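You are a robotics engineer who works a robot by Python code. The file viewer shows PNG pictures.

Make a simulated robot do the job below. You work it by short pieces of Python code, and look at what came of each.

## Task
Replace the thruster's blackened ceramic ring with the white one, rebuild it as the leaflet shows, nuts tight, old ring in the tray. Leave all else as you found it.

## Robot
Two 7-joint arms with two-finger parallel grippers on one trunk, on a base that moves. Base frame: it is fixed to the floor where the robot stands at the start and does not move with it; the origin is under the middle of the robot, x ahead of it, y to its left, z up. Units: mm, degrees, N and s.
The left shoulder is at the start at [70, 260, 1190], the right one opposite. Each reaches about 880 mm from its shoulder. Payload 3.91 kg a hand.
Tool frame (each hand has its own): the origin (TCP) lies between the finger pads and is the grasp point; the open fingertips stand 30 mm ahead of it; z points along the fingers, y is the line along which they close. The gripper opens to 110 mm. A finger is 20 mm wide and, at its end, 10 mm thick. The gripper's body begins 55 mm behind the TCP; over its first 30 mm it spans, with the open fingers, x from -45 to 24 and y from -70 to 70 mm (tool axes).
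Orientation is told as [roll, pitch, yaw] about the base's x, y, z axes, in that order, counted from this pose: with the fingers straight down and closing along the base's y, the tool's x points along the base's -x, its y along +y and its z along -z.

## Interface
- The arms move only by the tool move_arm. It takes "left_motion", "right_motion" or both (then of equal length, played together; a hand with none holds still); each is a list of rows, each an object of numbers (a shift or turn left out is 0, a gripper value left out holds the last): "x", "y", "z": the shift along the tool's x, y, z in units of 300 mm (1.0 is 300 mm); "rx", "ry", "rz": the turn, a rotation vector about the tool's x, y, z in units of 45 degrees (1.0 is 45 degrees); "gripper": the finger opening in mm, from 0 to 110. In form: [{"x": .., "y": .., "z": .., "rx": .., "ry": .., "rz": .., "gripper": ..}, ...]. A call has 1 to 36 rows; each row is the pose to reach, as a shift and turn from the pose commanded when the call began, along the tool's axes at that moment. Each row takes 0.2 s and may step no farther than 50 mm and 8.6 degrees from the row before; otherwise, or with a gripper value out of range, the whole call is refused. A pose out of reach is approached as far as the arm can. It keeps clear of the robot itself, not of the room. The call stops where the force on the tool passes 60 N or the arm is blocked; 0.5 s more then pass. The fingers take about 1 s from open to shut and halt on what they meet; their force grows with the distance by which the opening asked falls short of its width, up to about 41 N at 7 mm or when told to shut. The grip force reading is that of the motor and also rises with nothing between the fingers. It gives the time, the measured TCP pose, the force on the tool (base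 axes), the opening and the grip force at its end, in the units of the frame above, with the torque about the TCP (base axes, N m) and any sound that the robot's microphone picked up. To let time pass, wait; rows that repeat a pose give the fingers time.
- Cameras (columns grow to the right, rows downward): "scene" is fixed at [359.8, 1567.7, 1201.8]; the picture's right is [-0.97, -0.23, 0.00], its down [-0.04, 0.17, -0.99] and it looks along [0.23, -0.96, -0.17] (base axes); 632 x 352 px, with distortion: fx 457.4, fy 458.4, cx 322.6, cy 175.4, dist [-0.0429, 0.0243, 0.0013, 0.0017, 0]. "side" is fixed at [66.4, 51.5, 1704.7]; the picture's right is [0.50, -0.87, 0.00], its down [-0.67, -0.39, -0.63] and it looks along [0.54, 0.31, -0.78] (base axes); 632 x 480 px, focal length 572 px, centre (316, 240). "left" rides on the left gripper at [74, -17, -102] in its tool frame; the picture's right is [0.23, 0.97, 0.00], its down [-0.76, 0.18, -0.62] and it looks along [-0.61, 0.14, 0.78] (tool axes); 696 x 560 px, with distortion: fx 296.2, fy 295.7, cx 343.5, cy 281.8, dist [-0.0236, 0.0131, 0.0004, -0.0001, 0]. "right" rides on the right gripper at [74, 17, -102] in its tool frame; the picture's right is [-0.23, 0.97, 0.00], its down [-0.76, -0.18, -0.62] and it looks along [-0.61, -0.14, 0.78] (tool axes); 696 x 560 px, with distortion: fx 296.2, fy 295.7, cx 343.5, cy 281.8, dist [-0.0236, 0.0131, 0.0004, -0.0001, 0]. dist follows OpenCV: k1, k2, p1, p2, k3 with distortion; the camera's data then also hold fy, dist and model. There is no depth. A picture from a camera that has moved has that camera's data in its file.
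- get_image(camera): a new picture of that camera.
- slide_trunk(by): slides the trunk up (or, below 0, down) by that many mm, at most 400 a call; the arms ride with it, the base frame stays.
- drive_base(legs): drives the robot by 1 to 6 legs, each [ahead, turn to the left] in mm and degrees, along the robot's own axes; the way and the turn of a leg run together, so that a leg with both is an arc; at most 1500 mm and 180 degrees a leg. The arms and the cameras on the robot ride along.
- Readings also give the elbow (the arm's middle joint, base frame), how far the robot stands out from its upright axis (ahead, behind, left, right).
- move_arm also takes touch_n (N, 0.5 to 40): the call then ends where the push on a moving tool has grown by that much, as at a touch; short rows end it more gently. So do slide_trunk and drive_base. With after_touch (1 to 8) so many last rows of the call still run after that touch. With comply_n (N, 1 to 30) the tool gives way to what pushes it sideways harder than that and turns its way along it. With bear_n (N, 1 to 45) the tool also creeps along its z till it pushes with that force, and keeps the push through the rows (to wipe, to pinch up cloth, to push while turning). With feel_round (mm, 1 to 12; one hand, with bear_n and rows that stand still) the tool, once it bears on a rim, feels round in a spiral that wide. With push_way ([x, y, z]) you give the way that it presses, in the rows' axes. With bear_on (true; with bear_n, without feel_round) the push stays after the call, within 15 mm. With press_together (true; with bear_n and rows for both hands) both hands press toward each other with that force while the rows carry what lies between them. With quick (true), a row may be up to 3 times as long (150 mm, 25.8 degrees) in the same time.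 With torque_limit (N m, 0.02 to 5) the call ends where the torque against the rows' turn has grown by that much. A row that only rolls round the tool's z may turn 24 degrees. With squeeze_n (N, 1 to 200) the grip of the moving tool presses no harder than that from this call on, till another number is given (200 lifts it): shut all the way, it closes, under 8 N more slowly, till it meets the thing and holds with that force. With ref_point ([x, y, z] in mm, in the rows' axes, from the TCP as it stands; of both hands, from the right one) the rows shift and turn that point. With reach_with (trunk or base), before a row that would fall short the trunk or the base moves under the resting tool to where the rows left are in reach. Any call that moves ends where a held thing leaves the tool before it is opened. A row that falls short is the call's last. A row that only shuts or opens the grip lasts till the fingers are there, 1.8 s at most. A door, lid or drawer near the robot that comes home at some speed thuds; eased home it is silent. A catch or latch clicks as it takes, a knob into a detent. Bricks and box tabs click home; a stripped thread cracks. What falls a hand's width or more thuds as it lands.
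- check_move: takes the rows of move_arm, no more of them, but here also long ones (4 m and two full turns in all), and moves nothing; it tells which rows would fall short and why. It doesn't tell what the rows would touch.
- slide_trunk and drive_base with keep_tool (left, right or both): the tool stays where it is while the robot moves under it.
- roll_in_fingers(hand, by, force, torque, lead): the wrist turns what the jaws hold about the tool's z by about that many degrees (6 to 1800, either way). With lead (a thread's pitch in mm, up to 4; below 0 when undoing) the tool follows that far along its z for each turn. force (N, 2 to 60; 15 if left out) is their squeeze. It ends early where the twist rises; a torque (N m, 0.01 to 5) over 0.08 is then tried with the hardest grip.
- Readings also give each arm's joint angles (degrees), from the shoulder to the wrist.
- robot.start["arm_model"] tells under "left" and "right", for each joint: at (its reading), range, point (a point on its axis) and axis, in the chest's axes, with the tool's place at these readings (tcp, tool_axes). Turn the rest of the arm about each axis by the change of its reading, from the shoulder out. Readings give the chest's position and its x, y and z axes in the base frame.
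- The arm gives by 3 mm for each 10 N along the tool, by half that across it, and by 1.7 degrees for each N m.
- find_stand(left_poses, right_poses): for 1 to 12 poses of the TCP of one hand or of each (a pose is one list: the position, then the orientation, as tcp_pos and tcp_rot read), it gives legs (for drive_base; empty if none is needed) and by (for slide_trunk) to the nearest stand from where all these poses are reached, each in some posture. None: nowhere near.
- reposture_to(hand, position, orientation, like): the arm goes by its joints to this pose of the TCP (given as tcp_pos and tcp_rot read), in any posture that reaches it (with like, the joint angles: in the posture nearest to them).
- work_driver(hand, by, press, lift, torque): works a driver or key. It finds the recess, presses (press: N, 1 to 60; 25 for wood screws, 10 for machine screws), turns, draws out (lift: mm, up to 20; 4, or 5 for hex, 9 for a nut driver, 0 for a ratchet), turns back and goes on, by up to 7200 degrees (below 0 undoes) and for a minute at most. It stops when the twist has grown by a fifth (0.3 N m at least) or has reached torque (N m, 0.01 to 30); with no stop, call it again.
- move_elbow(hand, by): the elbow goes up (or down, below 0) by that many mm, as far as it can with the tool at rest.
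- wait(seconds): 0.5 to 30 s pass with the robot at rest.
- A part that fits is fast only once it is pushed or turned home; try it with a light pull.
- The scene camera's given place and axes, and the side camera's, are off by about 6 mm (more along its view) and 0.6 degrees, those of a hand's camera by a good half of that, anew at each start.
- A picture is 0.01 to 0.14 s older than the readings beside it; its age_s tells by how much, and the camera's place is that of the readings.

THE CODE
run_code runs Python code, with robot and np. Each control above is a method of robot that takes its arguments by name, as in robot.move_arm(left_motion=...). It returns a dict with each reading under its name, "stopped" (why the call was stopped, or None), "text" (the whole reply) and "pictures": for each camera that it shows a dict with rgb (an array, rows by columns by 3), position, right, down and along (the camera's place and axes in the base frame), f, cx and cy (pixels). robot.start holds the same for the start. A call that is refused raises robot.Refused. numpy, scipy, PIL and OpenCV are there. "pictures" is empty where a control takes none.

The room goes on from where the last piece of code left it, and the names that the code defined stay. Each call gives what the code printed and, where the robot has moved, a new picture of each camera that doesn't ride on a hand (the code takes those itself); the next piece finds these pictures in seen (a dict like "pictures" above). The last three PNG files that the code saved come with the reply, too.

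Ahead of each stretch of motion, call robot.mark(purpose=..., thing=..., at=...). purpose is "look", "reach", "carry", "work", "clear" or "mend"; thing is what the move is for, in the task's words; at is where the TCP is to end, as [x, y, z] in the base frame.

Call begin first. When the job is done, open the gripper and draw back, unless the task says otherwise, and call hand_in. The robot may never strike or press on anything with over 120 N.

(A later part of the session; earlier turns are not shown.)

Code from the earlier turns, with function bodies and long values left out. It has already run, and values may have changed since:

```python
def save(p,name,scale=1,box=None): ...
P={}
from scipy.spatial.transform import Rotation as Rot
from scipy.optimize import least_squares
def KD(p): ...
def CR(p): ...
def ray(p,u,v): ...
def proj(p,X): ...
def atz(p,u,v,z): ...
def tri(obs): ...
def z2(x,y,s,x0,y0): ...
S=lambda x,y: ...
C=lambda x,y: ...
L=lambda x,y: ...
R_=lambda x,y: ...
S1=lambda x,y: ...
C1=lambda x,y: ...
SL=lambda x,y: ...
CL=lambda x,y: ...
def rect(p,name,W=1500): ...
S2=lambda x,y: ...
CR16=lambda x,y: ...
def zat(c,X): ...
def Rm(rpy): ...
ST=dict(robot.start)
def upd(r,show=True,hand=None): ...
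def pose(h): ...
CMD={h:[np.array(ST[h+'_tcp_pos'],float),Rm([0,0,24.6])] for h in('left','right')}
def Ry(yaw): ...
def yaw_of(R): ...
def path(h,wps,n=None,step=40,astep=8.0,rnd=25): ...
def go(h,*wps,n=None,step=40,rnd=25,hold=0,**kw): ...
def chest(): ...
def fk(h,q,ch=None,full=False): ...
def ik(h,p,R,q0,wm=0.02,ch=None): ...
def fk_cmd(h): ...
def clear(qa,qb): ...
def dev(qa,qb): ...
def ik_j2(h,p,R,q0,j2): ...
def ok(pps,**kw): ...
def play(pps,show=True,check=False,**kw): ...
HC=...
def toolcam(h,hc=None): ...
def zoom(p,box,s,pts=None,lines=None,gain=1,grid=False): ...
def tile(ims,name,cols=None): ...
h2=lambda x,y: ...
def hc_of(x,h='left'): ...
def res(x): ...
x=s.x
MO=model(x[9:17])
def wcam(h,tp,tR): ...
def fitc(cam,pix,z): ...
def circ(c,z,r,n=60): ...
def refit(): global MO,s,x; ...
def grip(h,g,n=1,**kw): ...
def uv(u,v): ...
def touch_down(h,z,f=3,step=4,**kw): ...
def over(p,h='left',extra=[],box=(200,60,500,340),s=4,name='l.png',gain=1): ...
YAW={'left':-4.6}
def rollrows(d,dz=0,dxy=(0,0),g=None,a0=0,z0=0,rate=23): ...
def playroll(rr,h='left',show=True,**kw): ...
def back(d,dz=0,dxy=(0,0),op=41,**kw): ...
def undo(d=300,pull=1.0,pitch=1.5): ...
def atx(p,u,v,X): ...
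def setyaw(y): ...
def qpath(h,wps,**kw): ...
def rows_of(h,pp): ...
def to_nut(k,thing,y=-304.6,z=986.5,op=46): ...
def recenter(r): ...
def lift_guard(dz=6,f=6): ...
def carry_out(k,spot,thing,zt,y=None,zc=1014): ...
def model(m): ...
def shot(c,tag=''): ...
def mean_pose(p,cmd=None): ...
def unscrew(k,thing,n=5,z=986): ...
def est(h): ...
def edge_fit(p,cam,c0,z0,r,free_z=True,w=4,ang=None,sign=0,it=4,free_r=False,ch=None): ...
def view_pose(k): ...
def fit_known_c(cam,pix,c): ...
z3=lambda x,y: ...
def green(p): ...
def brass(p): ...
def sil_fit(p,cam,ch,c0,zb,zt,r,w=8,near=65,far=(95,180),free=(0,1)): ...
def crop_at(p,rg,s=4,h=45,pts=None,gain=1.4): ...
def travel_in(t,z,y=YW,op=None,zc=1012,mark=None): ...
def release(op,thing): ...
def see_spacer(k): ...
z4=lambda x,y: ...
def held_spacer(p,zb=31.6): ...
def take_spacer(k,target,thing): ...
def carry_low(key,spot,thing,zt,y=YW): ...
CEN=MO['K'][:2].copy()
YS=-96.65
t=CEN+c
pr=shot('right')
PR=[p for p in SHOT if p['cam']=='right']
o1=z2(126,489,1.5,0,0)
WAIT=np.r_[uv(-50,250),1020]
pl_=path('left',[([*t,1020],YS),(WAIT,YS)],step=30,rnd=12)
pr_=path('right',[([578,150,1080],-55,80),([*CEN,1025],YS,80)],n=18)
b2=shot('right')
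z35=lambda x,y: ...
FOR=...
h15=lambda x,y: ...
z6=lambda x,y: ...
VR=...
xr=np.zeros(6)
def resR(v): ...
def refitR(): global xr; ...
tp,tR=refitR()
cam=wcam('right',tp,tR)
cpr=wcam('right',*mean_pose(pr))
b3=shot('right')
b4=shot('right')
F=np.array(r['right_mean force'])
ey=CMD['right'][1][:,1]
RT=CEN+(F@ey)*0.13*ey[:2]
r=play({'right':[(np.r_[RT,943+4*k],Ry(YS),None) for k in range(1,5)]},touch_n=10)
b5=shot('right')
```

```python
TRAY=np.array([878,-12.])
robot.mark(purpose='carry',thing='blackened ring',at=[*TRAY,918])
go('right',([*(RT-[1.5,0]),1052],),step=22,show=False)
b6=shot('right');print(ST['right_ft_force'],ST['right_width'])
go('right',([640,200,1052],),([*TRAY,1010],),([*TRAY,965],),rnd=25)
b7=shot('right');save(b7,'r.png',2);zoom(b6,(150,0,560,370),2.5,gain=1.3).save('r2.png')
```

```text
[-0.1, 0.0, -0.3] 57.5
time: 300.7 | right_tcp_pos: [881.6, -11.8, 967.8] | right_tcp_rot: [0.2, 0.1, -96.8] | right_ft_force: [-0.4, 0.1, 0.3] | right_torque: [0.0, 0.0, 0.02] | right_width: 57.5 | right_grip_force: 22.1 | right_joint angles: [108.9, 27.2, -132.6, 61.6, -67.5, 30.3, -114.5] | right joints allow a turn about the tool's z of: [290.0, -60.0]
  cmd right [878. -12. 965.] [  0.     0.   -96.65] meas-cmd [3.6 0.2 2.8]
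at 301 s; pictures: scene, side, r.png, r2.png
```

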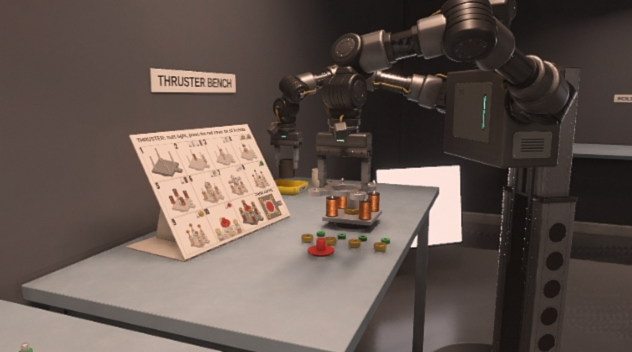

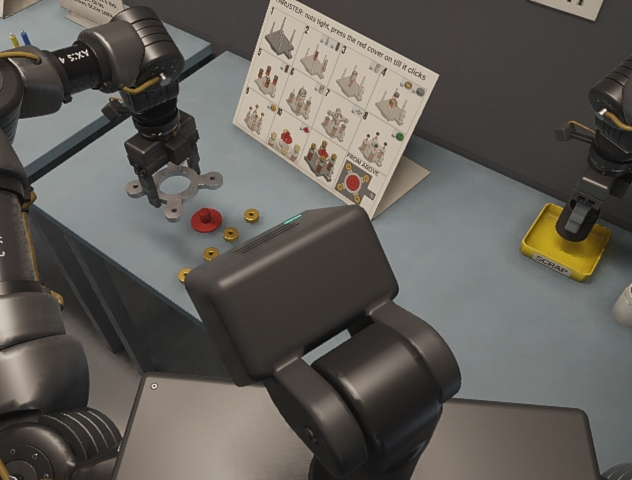

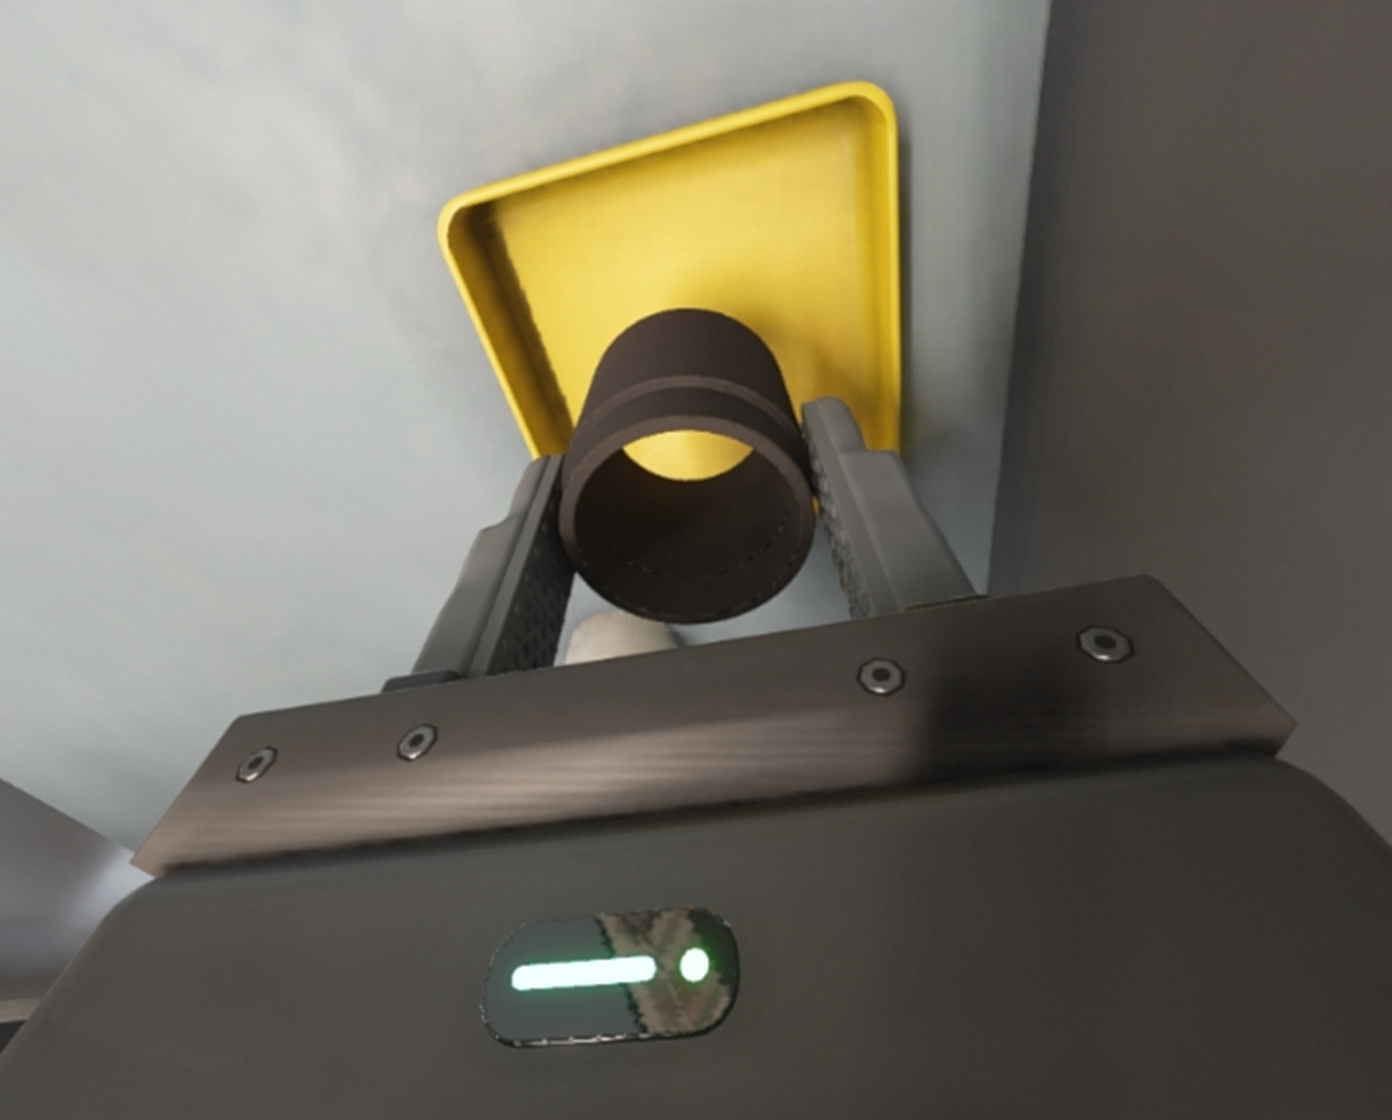

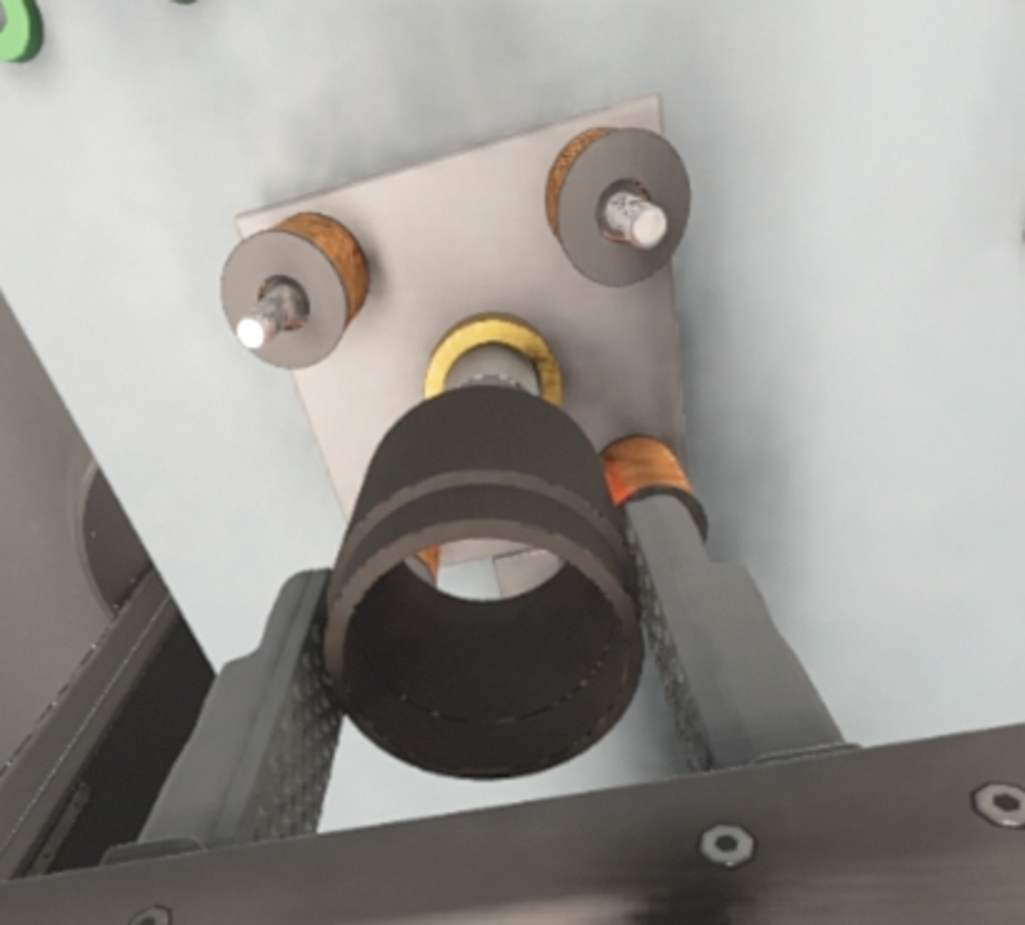

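```python
go('right',([*TRAY,923],),step=20,show=False)
r=touch_down('right',908,show=False);print(r['stopped'] is not None,r['right_ft_force'])
if r['stopped']:
    robot.mark(purpose='clear',thing='blackened ring',at=[*TRAY,970])
    grip('right',82,show=False)
    WR=np.array([791,-155.])
    robot.mark(purpose='reach',thing='white ring',at=[*WR,915])
    go('right',([*TRAY,975],),([*WR,975],),([*WR,958],),rnd=12)
    b8=shot('right');cam=wcam('right',*mean_pose(b8))
    zoom(b8,(170,0,560,350),3.5,None,[proj(cam,circ(WR,915.5,26.8))],gain=.8).save('r.png')
```

```text
CMD resync right stopped in row 4 (right hand): the force on the tool changed by as much as was asked; the commanded pose now lies on the row's line, as far along as the tool got
touch at [879.72 -12.01 916.53]
True [0.3, -0.1, -0.8]
time: 305.7 | right_tcp_pos: [794.2, -153.6, 956.8] | right_tcp_rot: [0.0, 0.0, -96.8] | right_ft_force: [0.8, -0.1, -0.6] | right_torque: [0.01, -0.02, -0.02] | right_width: 82.5 | right_grip_force: 0.1 | right_joint angles: [116.6, 55.3, -127.6, 94.5, -73.8, 13.5, -112.4] | right joints allow a turn about the tool's z of: [280.0, -60.0]
  cmd right [ 791. -155.  958.] [  0.     0.   -96.65] meas-cmd [ 3.2  1.4 -1.2]
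at 306 s; pictures: scene, side, r.png
```

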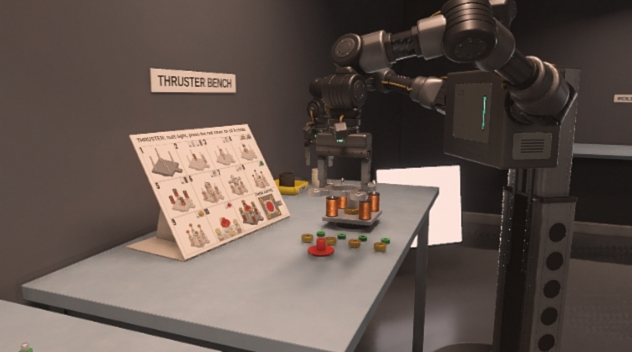

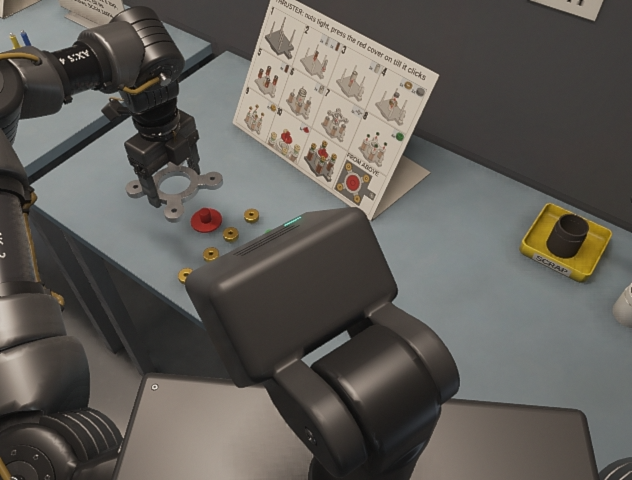

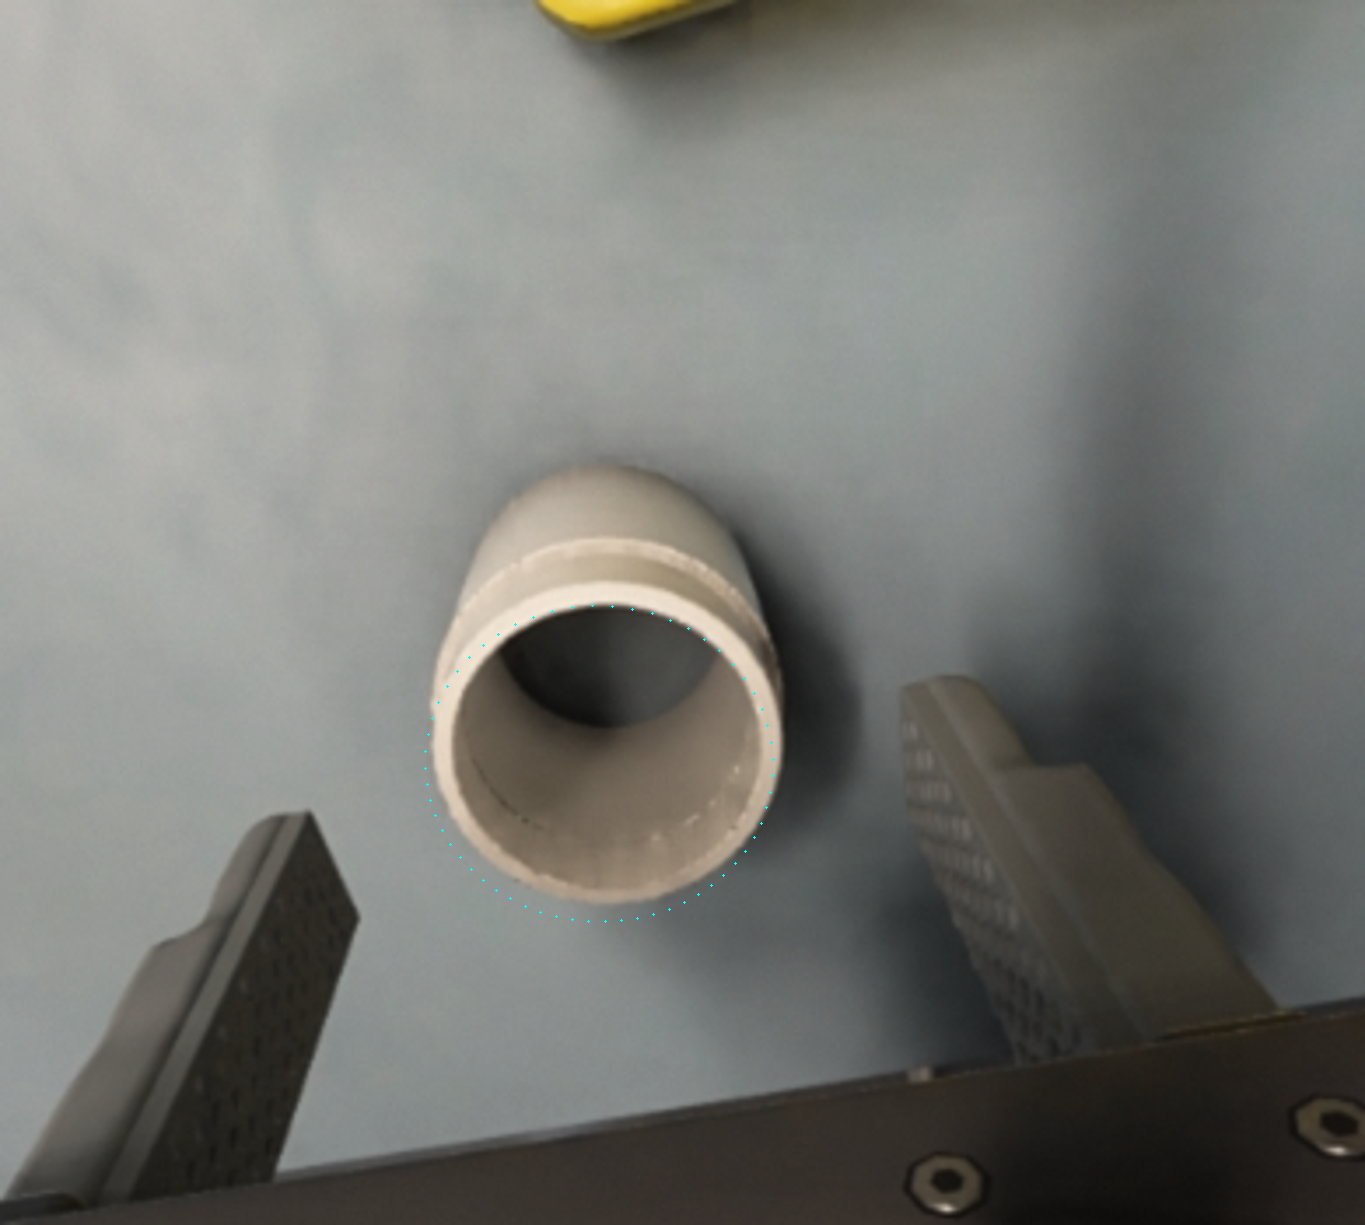

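```python
tcr=toolcam('right')
def fit3(cam,pix,r,z0):
    def f(q):
        W=np.array([atz(cam,u,v,q[2]) for u,v in pix]);return np.hypot(W[:,0]-q[0],W[:,1]-q[1])-r
    W=np.array([atz(cam,u,v,z0) for u,v in pix]);s_=least_squares(f,[*W.mean(0)[:2],z0]);return s_.x
q=fit3(tcr,[z35(*q) for q in[(453,745),(500,645),(607,604),(715,645),(762,740),(718,845),(607,888),(497,845)]],24,42)
qi,e,rg=edge_fit(b8,tcr,q,q[2],24,w=2);print('white inner',q,qi,e)
qo,e,rg2=edge_fit(b8,tcr,qi,qi[2],27,w=1.5,free_z=False,free_r=True);print('white outer',qo,e)
qb,e,rg3=edge_fit(b7,tcr,(0,0),0,27,w=4,ang=np.arange(100,261,4));print('black outer far half',qb,e)
qb2,e,rg4=edge_fit(b7,tcr,qb,qb[2],24,w=3,ang=np.arange(-30,31,4),free_z=False);print(qb2,e)
tp,tR=mean_pose(b8);print(tp,tp+tR@qi[:3])
tile([crop_at(b8,np.r_[rg,rg2],4,70,gain=1),crop_at(b7,np.r_[rg3,rg4],4,80)],'r.png')
```

```text
white inner [ 1.13 -0.1  44.95] [ 0.88 -0.36 45.4  24.  ] 0.12317125575495923
white outer [ 1.08 -0.16 45.4  27.22] 0.10400878812720876
black outer far half [ 0.24  0.06 -0.55 27.  ] 0.10636380581817377
[ 0.08  0.19 -0.55 24.  ] 0.10343808298025949
[ 792.78 -154.73  957.07] [ 792.5  -153.84  911.68]
at 306 s; pictures: r.png
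```

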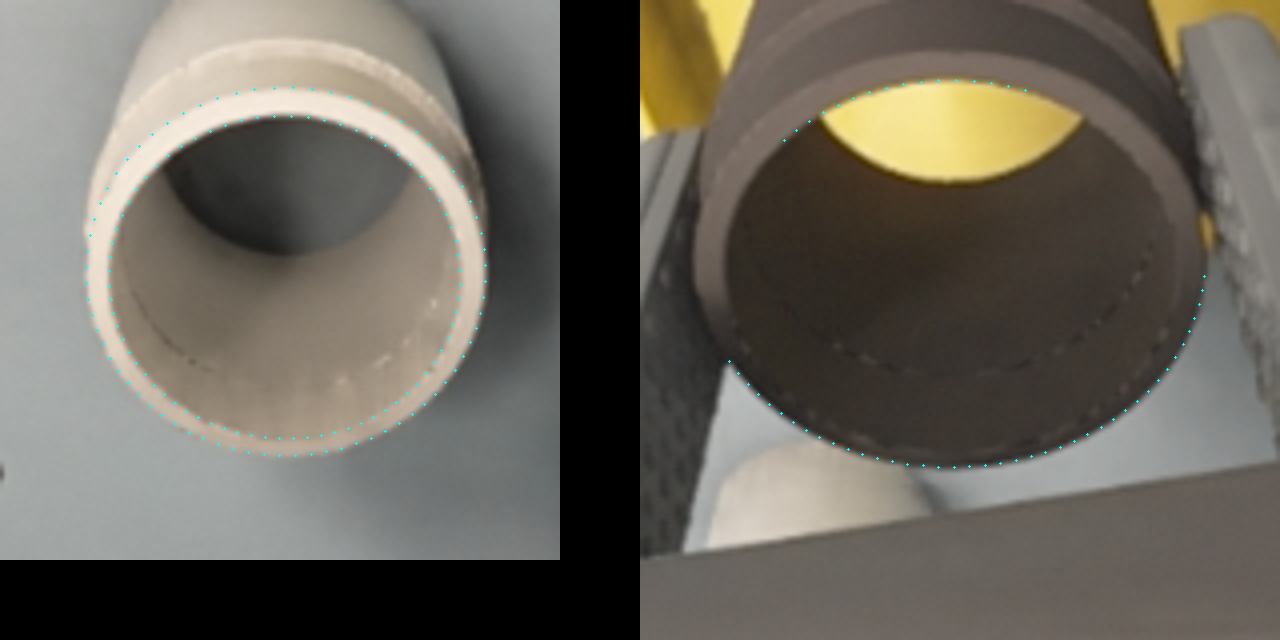

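```python
CMD['right'][0]=tp.copy();W=tp+tR@np.array([.8,-.3,45.4])
robot.mark(purpose='reach',thing='white ring',at=W.tolist())
pp=path('right',[([*W[:2],W[2]+22],YS,78),(W,YS,74)],step=18,rnd=8)
play({'right':pp},show=False)
r=grip('right',0,n=3,squeeze_n=30)
b9=shot('right');qw,e,rg=edge_fit(b9,tcr,(0,0),0,24,w=3);print(qw,e)
if abs(ST['right_width']-57.5)<1.5:
    robot.mark(purpose='carry',thing='white ring',at=[*CEN,942])
    go('right',([*W[:2],1000],),([700,40,1050],),([*CEN,1050],),rnd=25,show=False)
    go('right',([*CEN,1020],),step=15)
    b10=shot('right');cam=wcam('right',*mean_pose(b10))
    zoom(b10,(170,0,560,350),3.5,proj(cam,list(MO.values())),gain=1).save('r.png')
```

```text
time: 308.8 | right_tcp_pos: [792.6, -153.9, 911.9] | right_tcp_rot: [-0.2, -0.1, -96.8] | right_ft_force: [0.0, -0.7, 0.1] | right_mean force: [-0.18, -0.31, 0.73] | right_torque: [0.0, -0.01, -0.01] | right_width: 56.4 | right_grip_force: 24.6 | right_joint angles: [111.5, 54.8, -129.5, 93.3, -67.9, 11.1, -112.3] | right joints allow a turn about the tool's z of: [290.0, -60.0]
  cmd right [ 792.55 -153.93  911.67] [  0.     0.   -96.65] meas-cmd [0.05 0.03 0.23]
[ 1.61 -0.05 -1.59 24.  ] 0.18487164567526182
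time: 314.0 | right_tcp_pos: [568.7, 354.8, 1022.5] | right_tcp_rot: [-0.2, -0.1, -96.8] | right_ft_force: [0.6, -0.4, -0.7] | right_torque: [-0.03, -0.03, 0.03] | right_width: 56.4 | right_grip_force: 24.9 | right_joint angles: [114.6, -14.9, -111.3, 71.8, -70.6, 31.3, -61.1] | right joints allow a turn about the tool's z of: [240.0, -110.0]
  cmd right [ 567.97  356.33 1020.  ] [  0.     0.   -96.65] meas-cmd [ 0.73 -1.53  2.5 ]
at 314 s; pictures: scene, side, r.png
```

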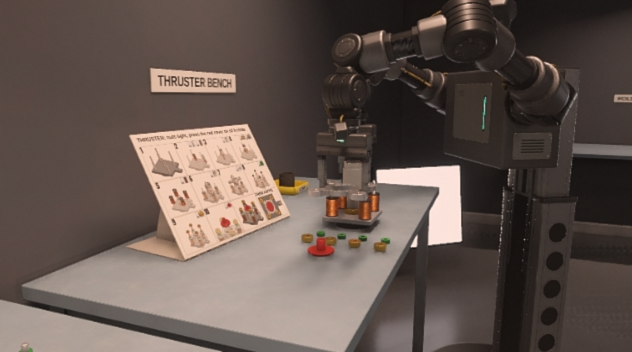

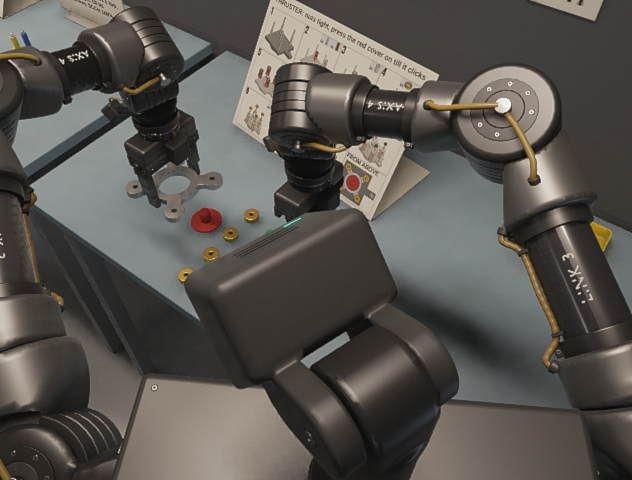

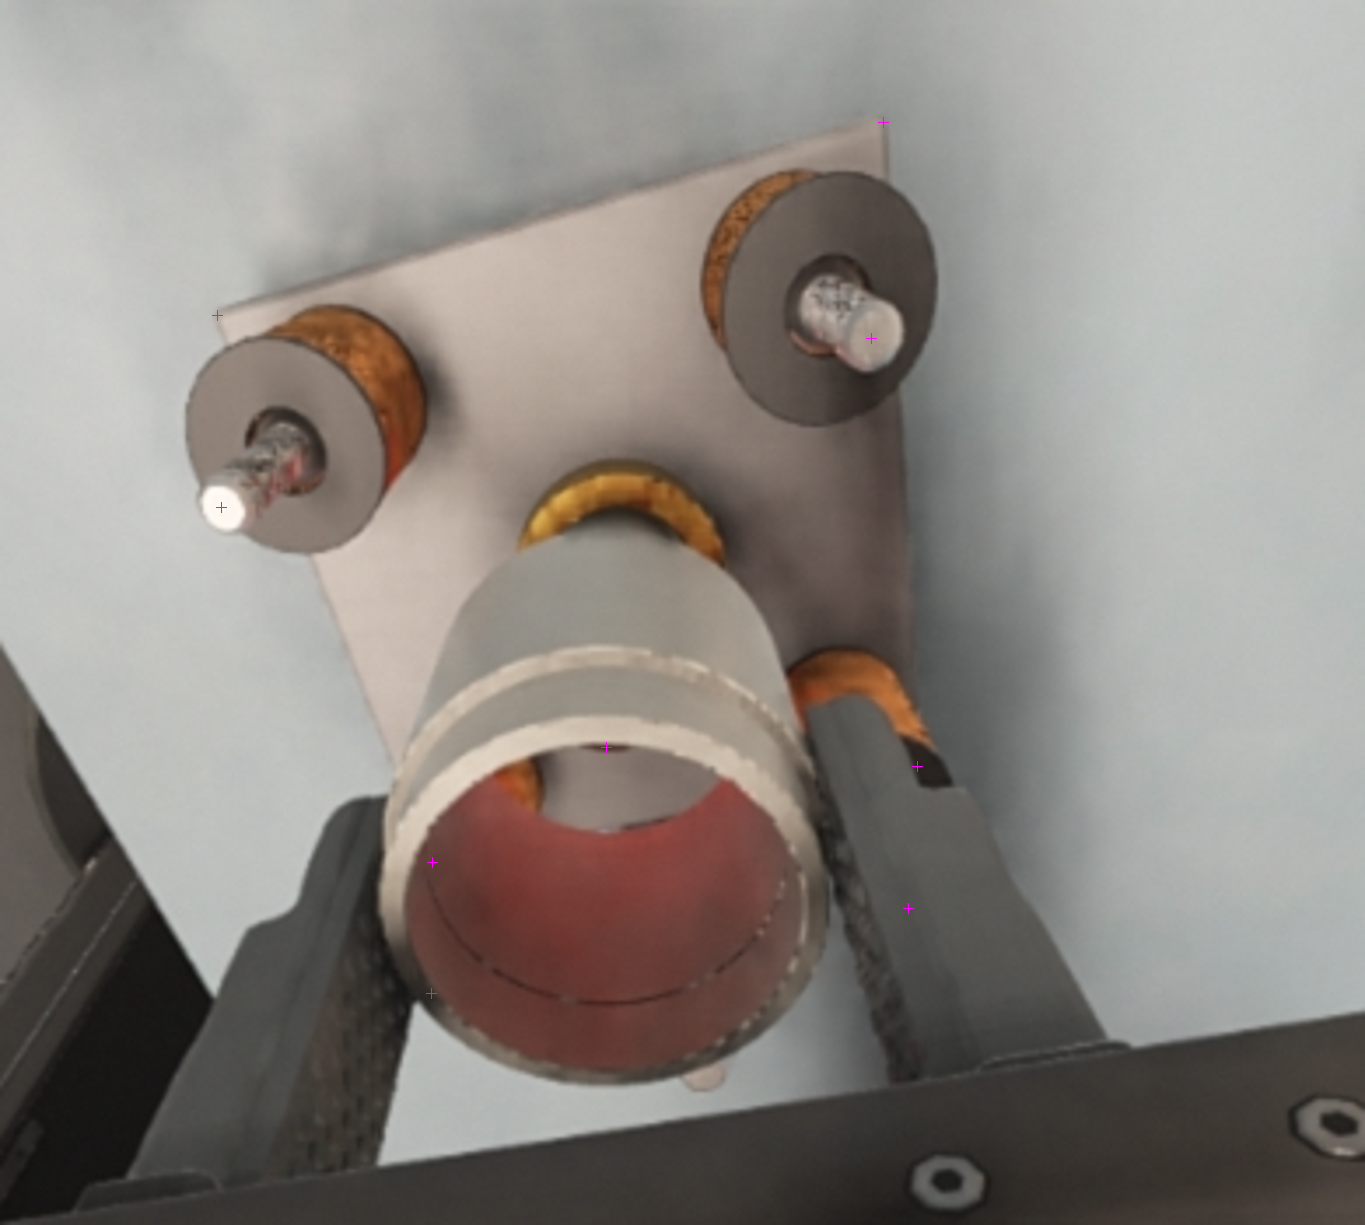

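```python
VR.append((b10,dict(NL=z35(223,508),FL=z35(875,335),cNL=z35(217,313),cFL=z35(886,121))))
tp,tR=refitR();tcr=toolcam('right')
qb,e,_=edge_fit(b7,tcr,(0,0),0,27,w=4,ang=np.arange(100,261,4));print('black',qb,e)
qw,e,rg=edge_fit(b10,tcr,(0,0),0,27,w=3,ang=np.r_[np.arange(100,170,4),np.arange(190,261,4),np.arange(-60,61,4)]);print('white',qw,e)
cam=wcam('right',tp,tR);print('anode top',fit_known_c(cam,[z35(*q) for q in[(521,545),(550,498),(620,473),(690,497),(724,555)]],CEN))
CMD['right'][0]=tp.copy()
off=(tR@np.r_[qw[:2],0])[:2]
go('right',([*(CEN-off-[1,0]),960],),step=16)
b11=shot('right');cam=wcam('right',*mean_pose(b11))
zoom(b11,(130,0,560,350),3.5,proj(cam,list(MO.values())),[proj(cam,circ(CEN,943.5,15))],gain=1).save('r.png')
```

```text
[-2.33  0.38 -2.13 -0.35 -0.11  0.16] [0.23 0.25 0.25 0.07 0.08 0.06] 85.1590244071861 50
pose [ 567.92  355.4  1021.97] [ -0.2   -0.06 -96.75] [-0.47 -0.11 -0.46 -0.02 -0.01 -0.02]
black [ 0.25  0.04 -0.52 27.  ] 0.09575159630832368
white [ 1.65 -0.02 -0.7  27.  ] 0.1282038669813071
anode top (array([895.52,  23.7 ]), np.float64(2.0395105421211888))
time: 315.5 | right_tcp_pos: [567.7, 354.8, 958.5] | right_tcp_rot: [-0.3, -0.1, -96.8] | right_ft_force: [-0.4, -0.7, -1.7] | right_torque: [0.0, 0.01, 0.0] | right_width: 56.4 | right_grip_force: 24.6 | right_joint angles: [107.8, -15.2, -113.7, 72.9, -67.4, 24.8, -59.3] | right joints allow a turn about the tool's z of: [240.0, -120.0]
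  cmd right [566.8  354.69 960.  ] [  0.     0.   -96.65] meas-cmd [ 0.9   0.11 -1.5 ]
at 316 s; pictures: scene, side, r.png
```

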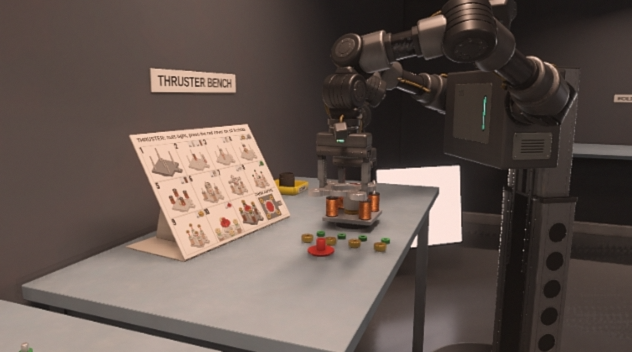

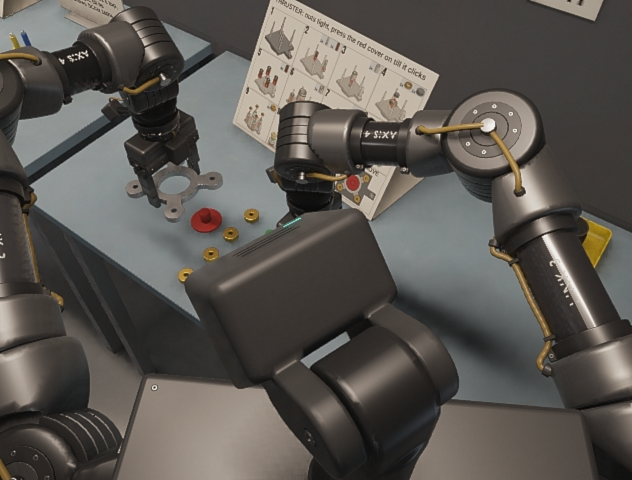

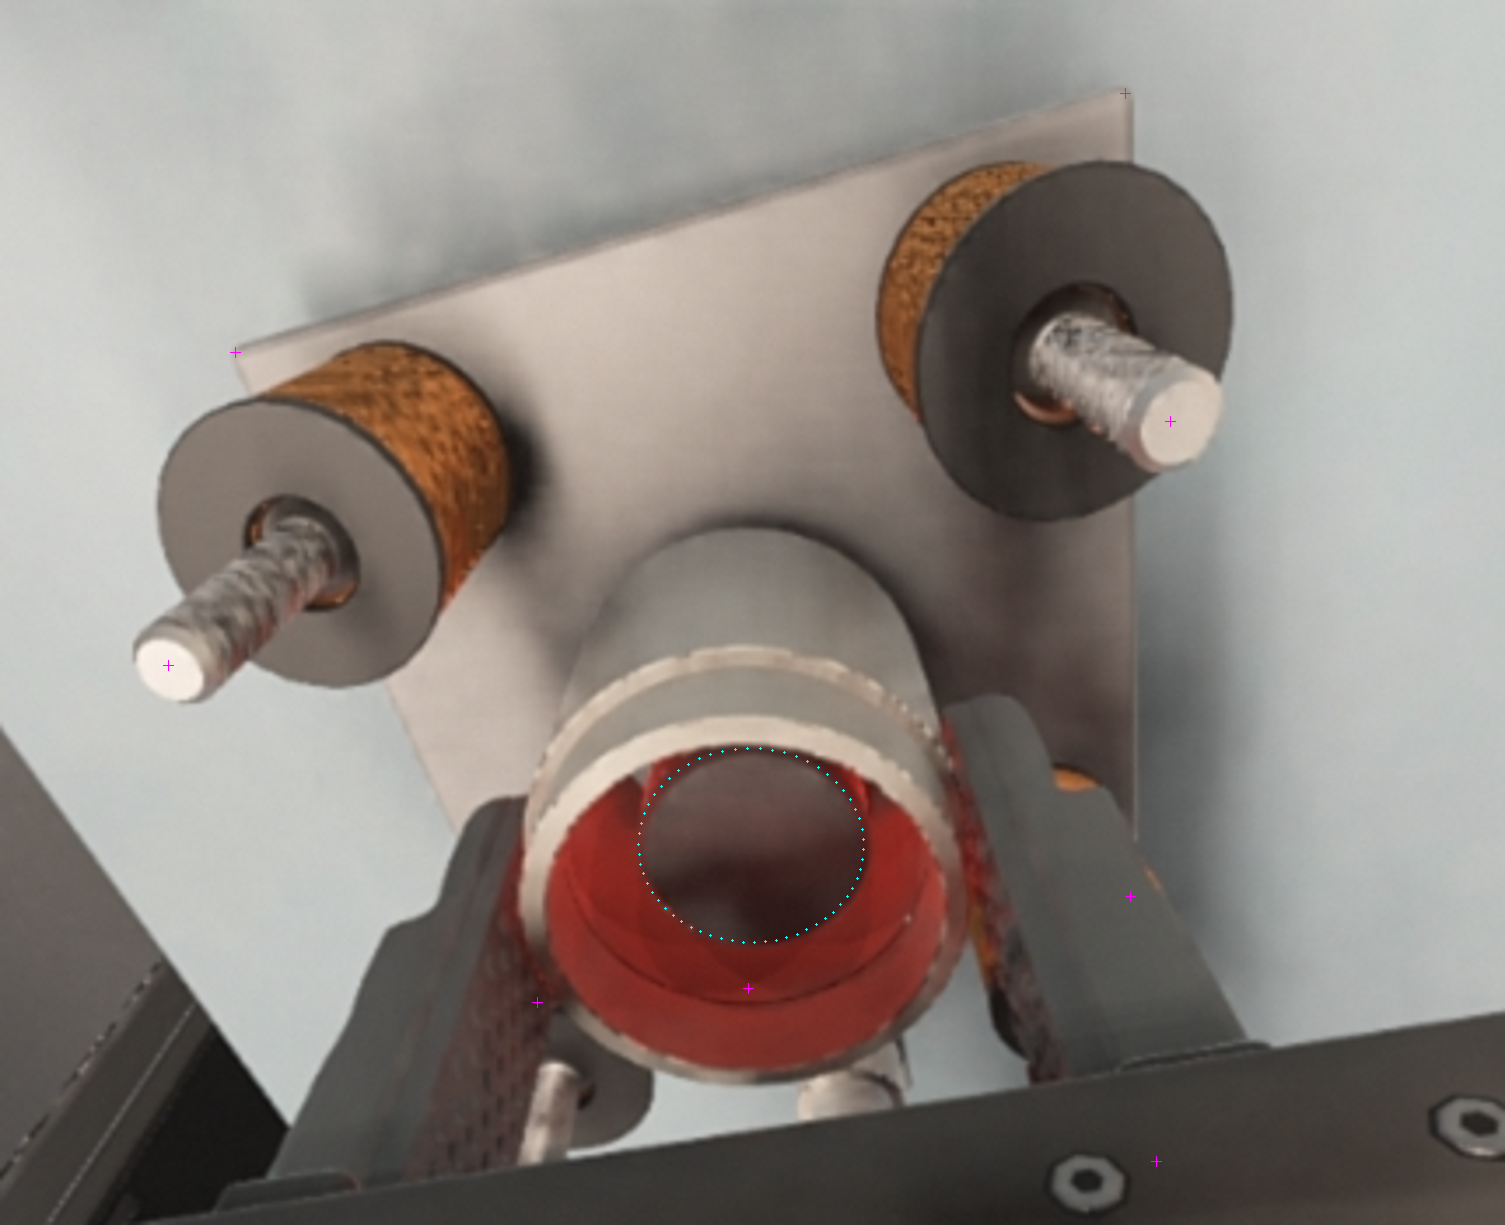

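```python
zz=lambda x,y:z2(x,y,3.5,130,0)
VR.append((b11,dict(NL=zz(169,669),FL=zz(1180,417),cNL=zz(234,353),cFL=zz(1130,89))))
tp,tR=refitR();tcr=toolcam('right')
qw,e,rg=edge_fit(b11,tcr,(1.6,0),-.7,27,w=2,ang=np.r_[np.arange(100,170,4),np.arange(190,261,4),np.arange(-60,61,4)]);print('white',qw,e)
top=tp+tR@qw[:3];bot=tp+tR@(qw[:3]+[0,0,62]);print('ring top/bottom',top,bot,CEN)
d=CEN-(top[:2]+bot[:2])/2;print(d)
CMD['right'][0]=tp.copy();t2=tp[:2]+d
pp=[(np.r_[t2,z],Ry(YS),None) for z in np.arange(tp[2]-2,934,-3)]
r=play({'right':pp},touch_n=4)
CMD['right']=[np.r_[t2,est('right')[2]],Ry(YS)];print(CMD['right'][0])
b12=shot('right');cam=wcam('right',*mean_pose(b12))
zoom(b12,(130,0,560,350),3.5,proj(cam,list(MO.values())),[proj(cam,circ(CEN,943.5,15))],gain=1).save('r.png')
```

```text
[-2.37  0.36 -2.07 -0.32 -0.11  0.12] [0.21 0.22 0.24 0.06 0.07 0.05] 91.666137772614 58
pose [566.46 354.59 958.35] [ -0.2   -0.11 -96.85] [-0.61 -0.09 -0.89 -0.01 -0.04 -0.09]
white [ 1.7  -0.12 -0.86 27.  ] 0.13336230228458504
ring top/bottom [566.55 356.3  959.21] [566.32 356.21 897.21] [567.97 356.33]
[1.54 0.08]
time: 316.5 | right_tcp_pos: [568.8, 355.2, 960.0] | right_tcp_rot: [-0.2, -0.1, -96.8] | right_ft_force: [0.9, 0.4, -0.9] | right_torque: [0.05, -0.03, -0.03] | right_width: 56.4 | right_grip_force: 24.3 | right_joint angles: [107.8, -15.1, -113.8, 72.8, -67.4, 24.9, -59.5] | right joints allow a turn about the tool's z of: [240.0, -120.0] | stopped in row 2 (right hand): the force on the tool changed by as much as was asked; the commanded pose now lies on the row's line, as far along as the tool got
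CMD resync right stopped in row 2 (right hand): the force on the tool changed by as much as was asked; the commanded pose now lies on the row's line, as far along as the tool got
  cmd right [568.8 355.2 960. ] [  0.     0.   -96.65] meas-cmd [0. 0. 0.]
[568.   354.67 959.31]
at 316 s; pictures: scene, side, r.png
```

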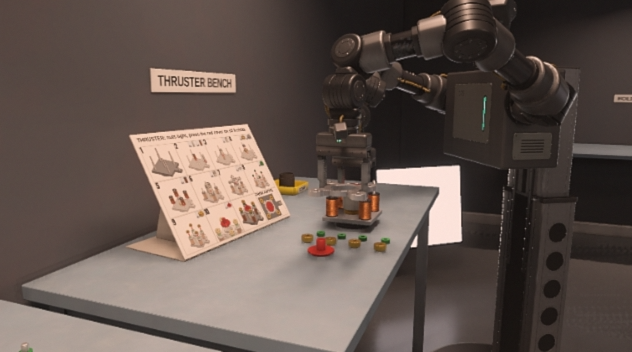

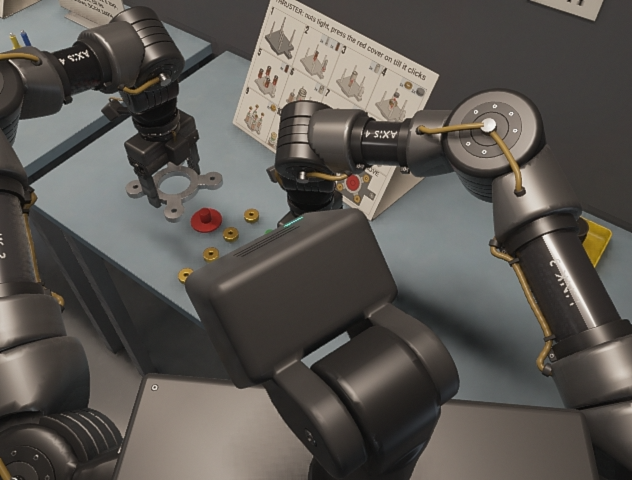

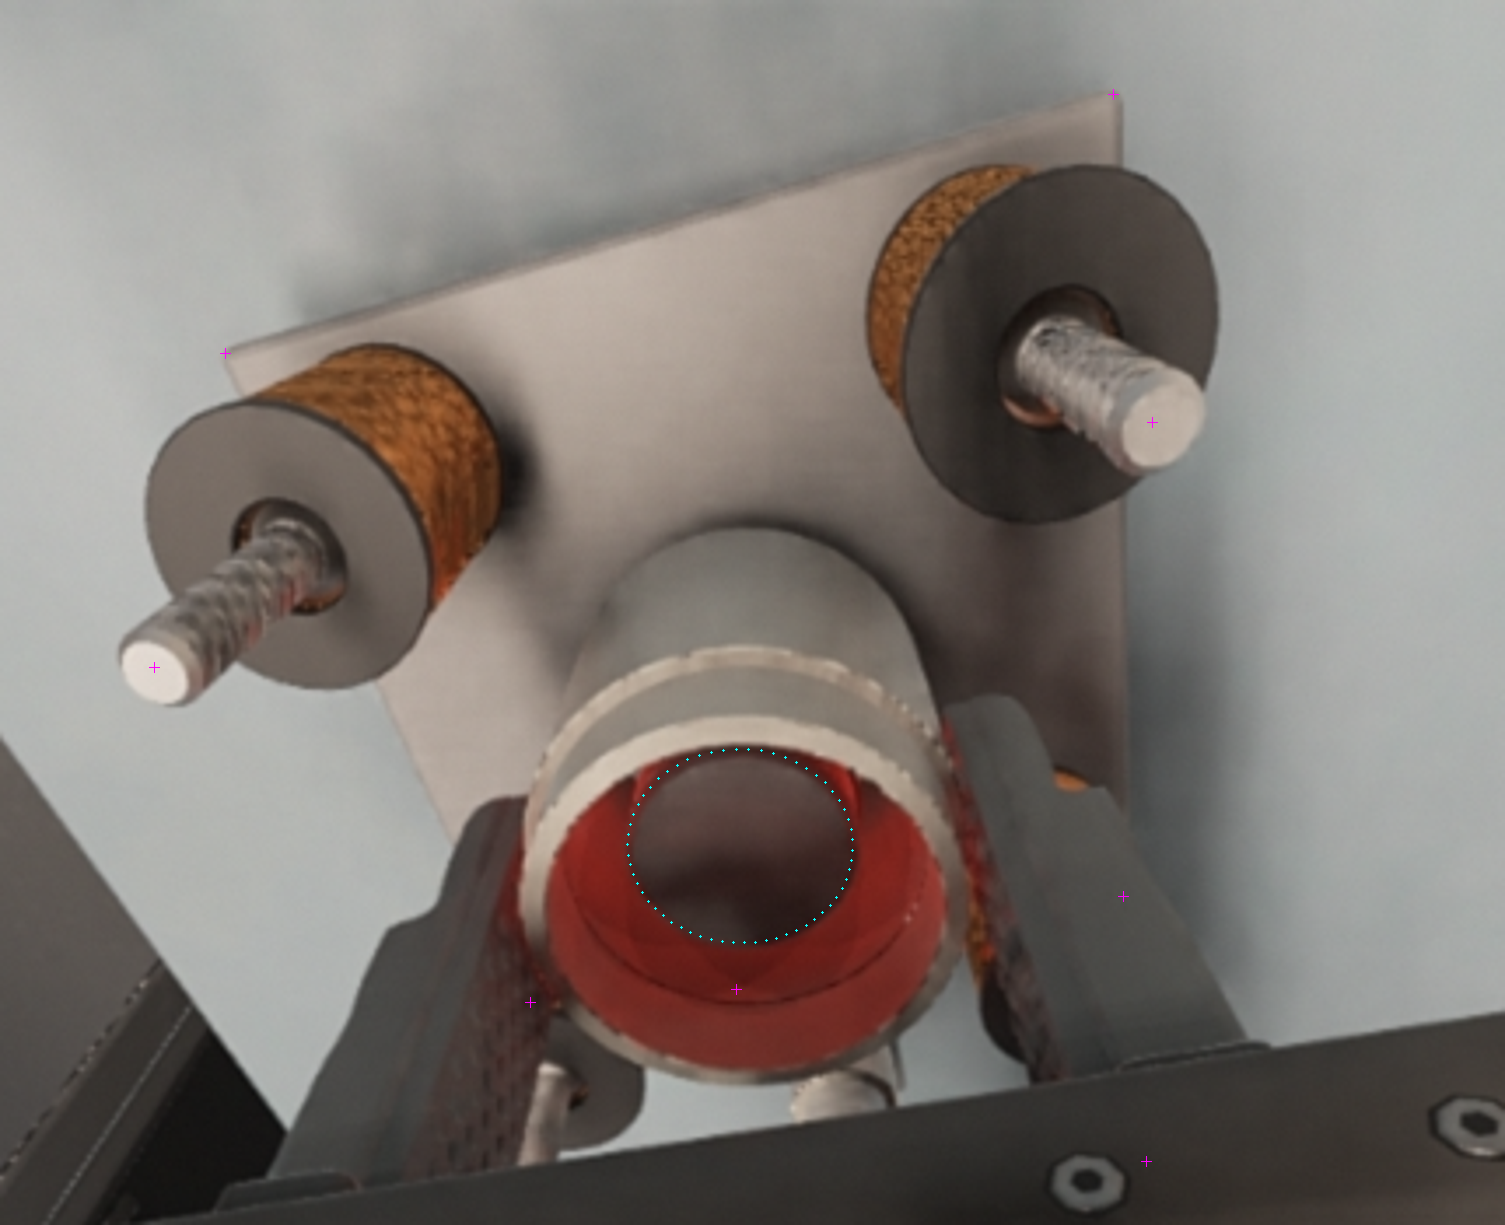

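```python
z25=lambda x,y:z2(x,y,2.5,150,0)
VR.insert(4,(b6,dict(NL=z25(251,332),FL=z25(649,227),cNL=z25(235,218),cFL=z25(660,96))))
xr=xr[:6];refitR()
def view_poseR(k):
    d=xr[6+6*k:12+6*k];tp,tR=mean_pose(VR[k][0]);return tp+d[:3],Rot.from_rotvec(np.radians(d[3:])).as_matrix()@tR
c6=wcam('right',*view_poseR(4));c10=wcam('right',*view_poseR(5))
tile([zoom(b6,(310,115,385,170),12,None,[proj(c6,circ(CEN,878.7,23)),proj(c6,circ(CEN,893,23))]),zoom(b10,(310,120,385,175),12,None,[proj(c10,circ(CEN,878.7,23)),proj(c10,circ(CEN,893,23))])],'r.png',1)
zoom(shot('scene'),(315,175,390,235),12).save('sc.png')
```

```text
[-2.39  0.27 -2.08 -0.3  -0.11  0.13] [0.2  0.21 0.23 0.06 0.06 0.05] 93.65627894394295 66
pose [566.49 354.59 958.36] [ -0.21  -0.12 -96.86] [-0.59 -0.08 -0.89 -0.02 -0.03 -0.1 ]
at 316 s; pictures: r.png, sc.png
```

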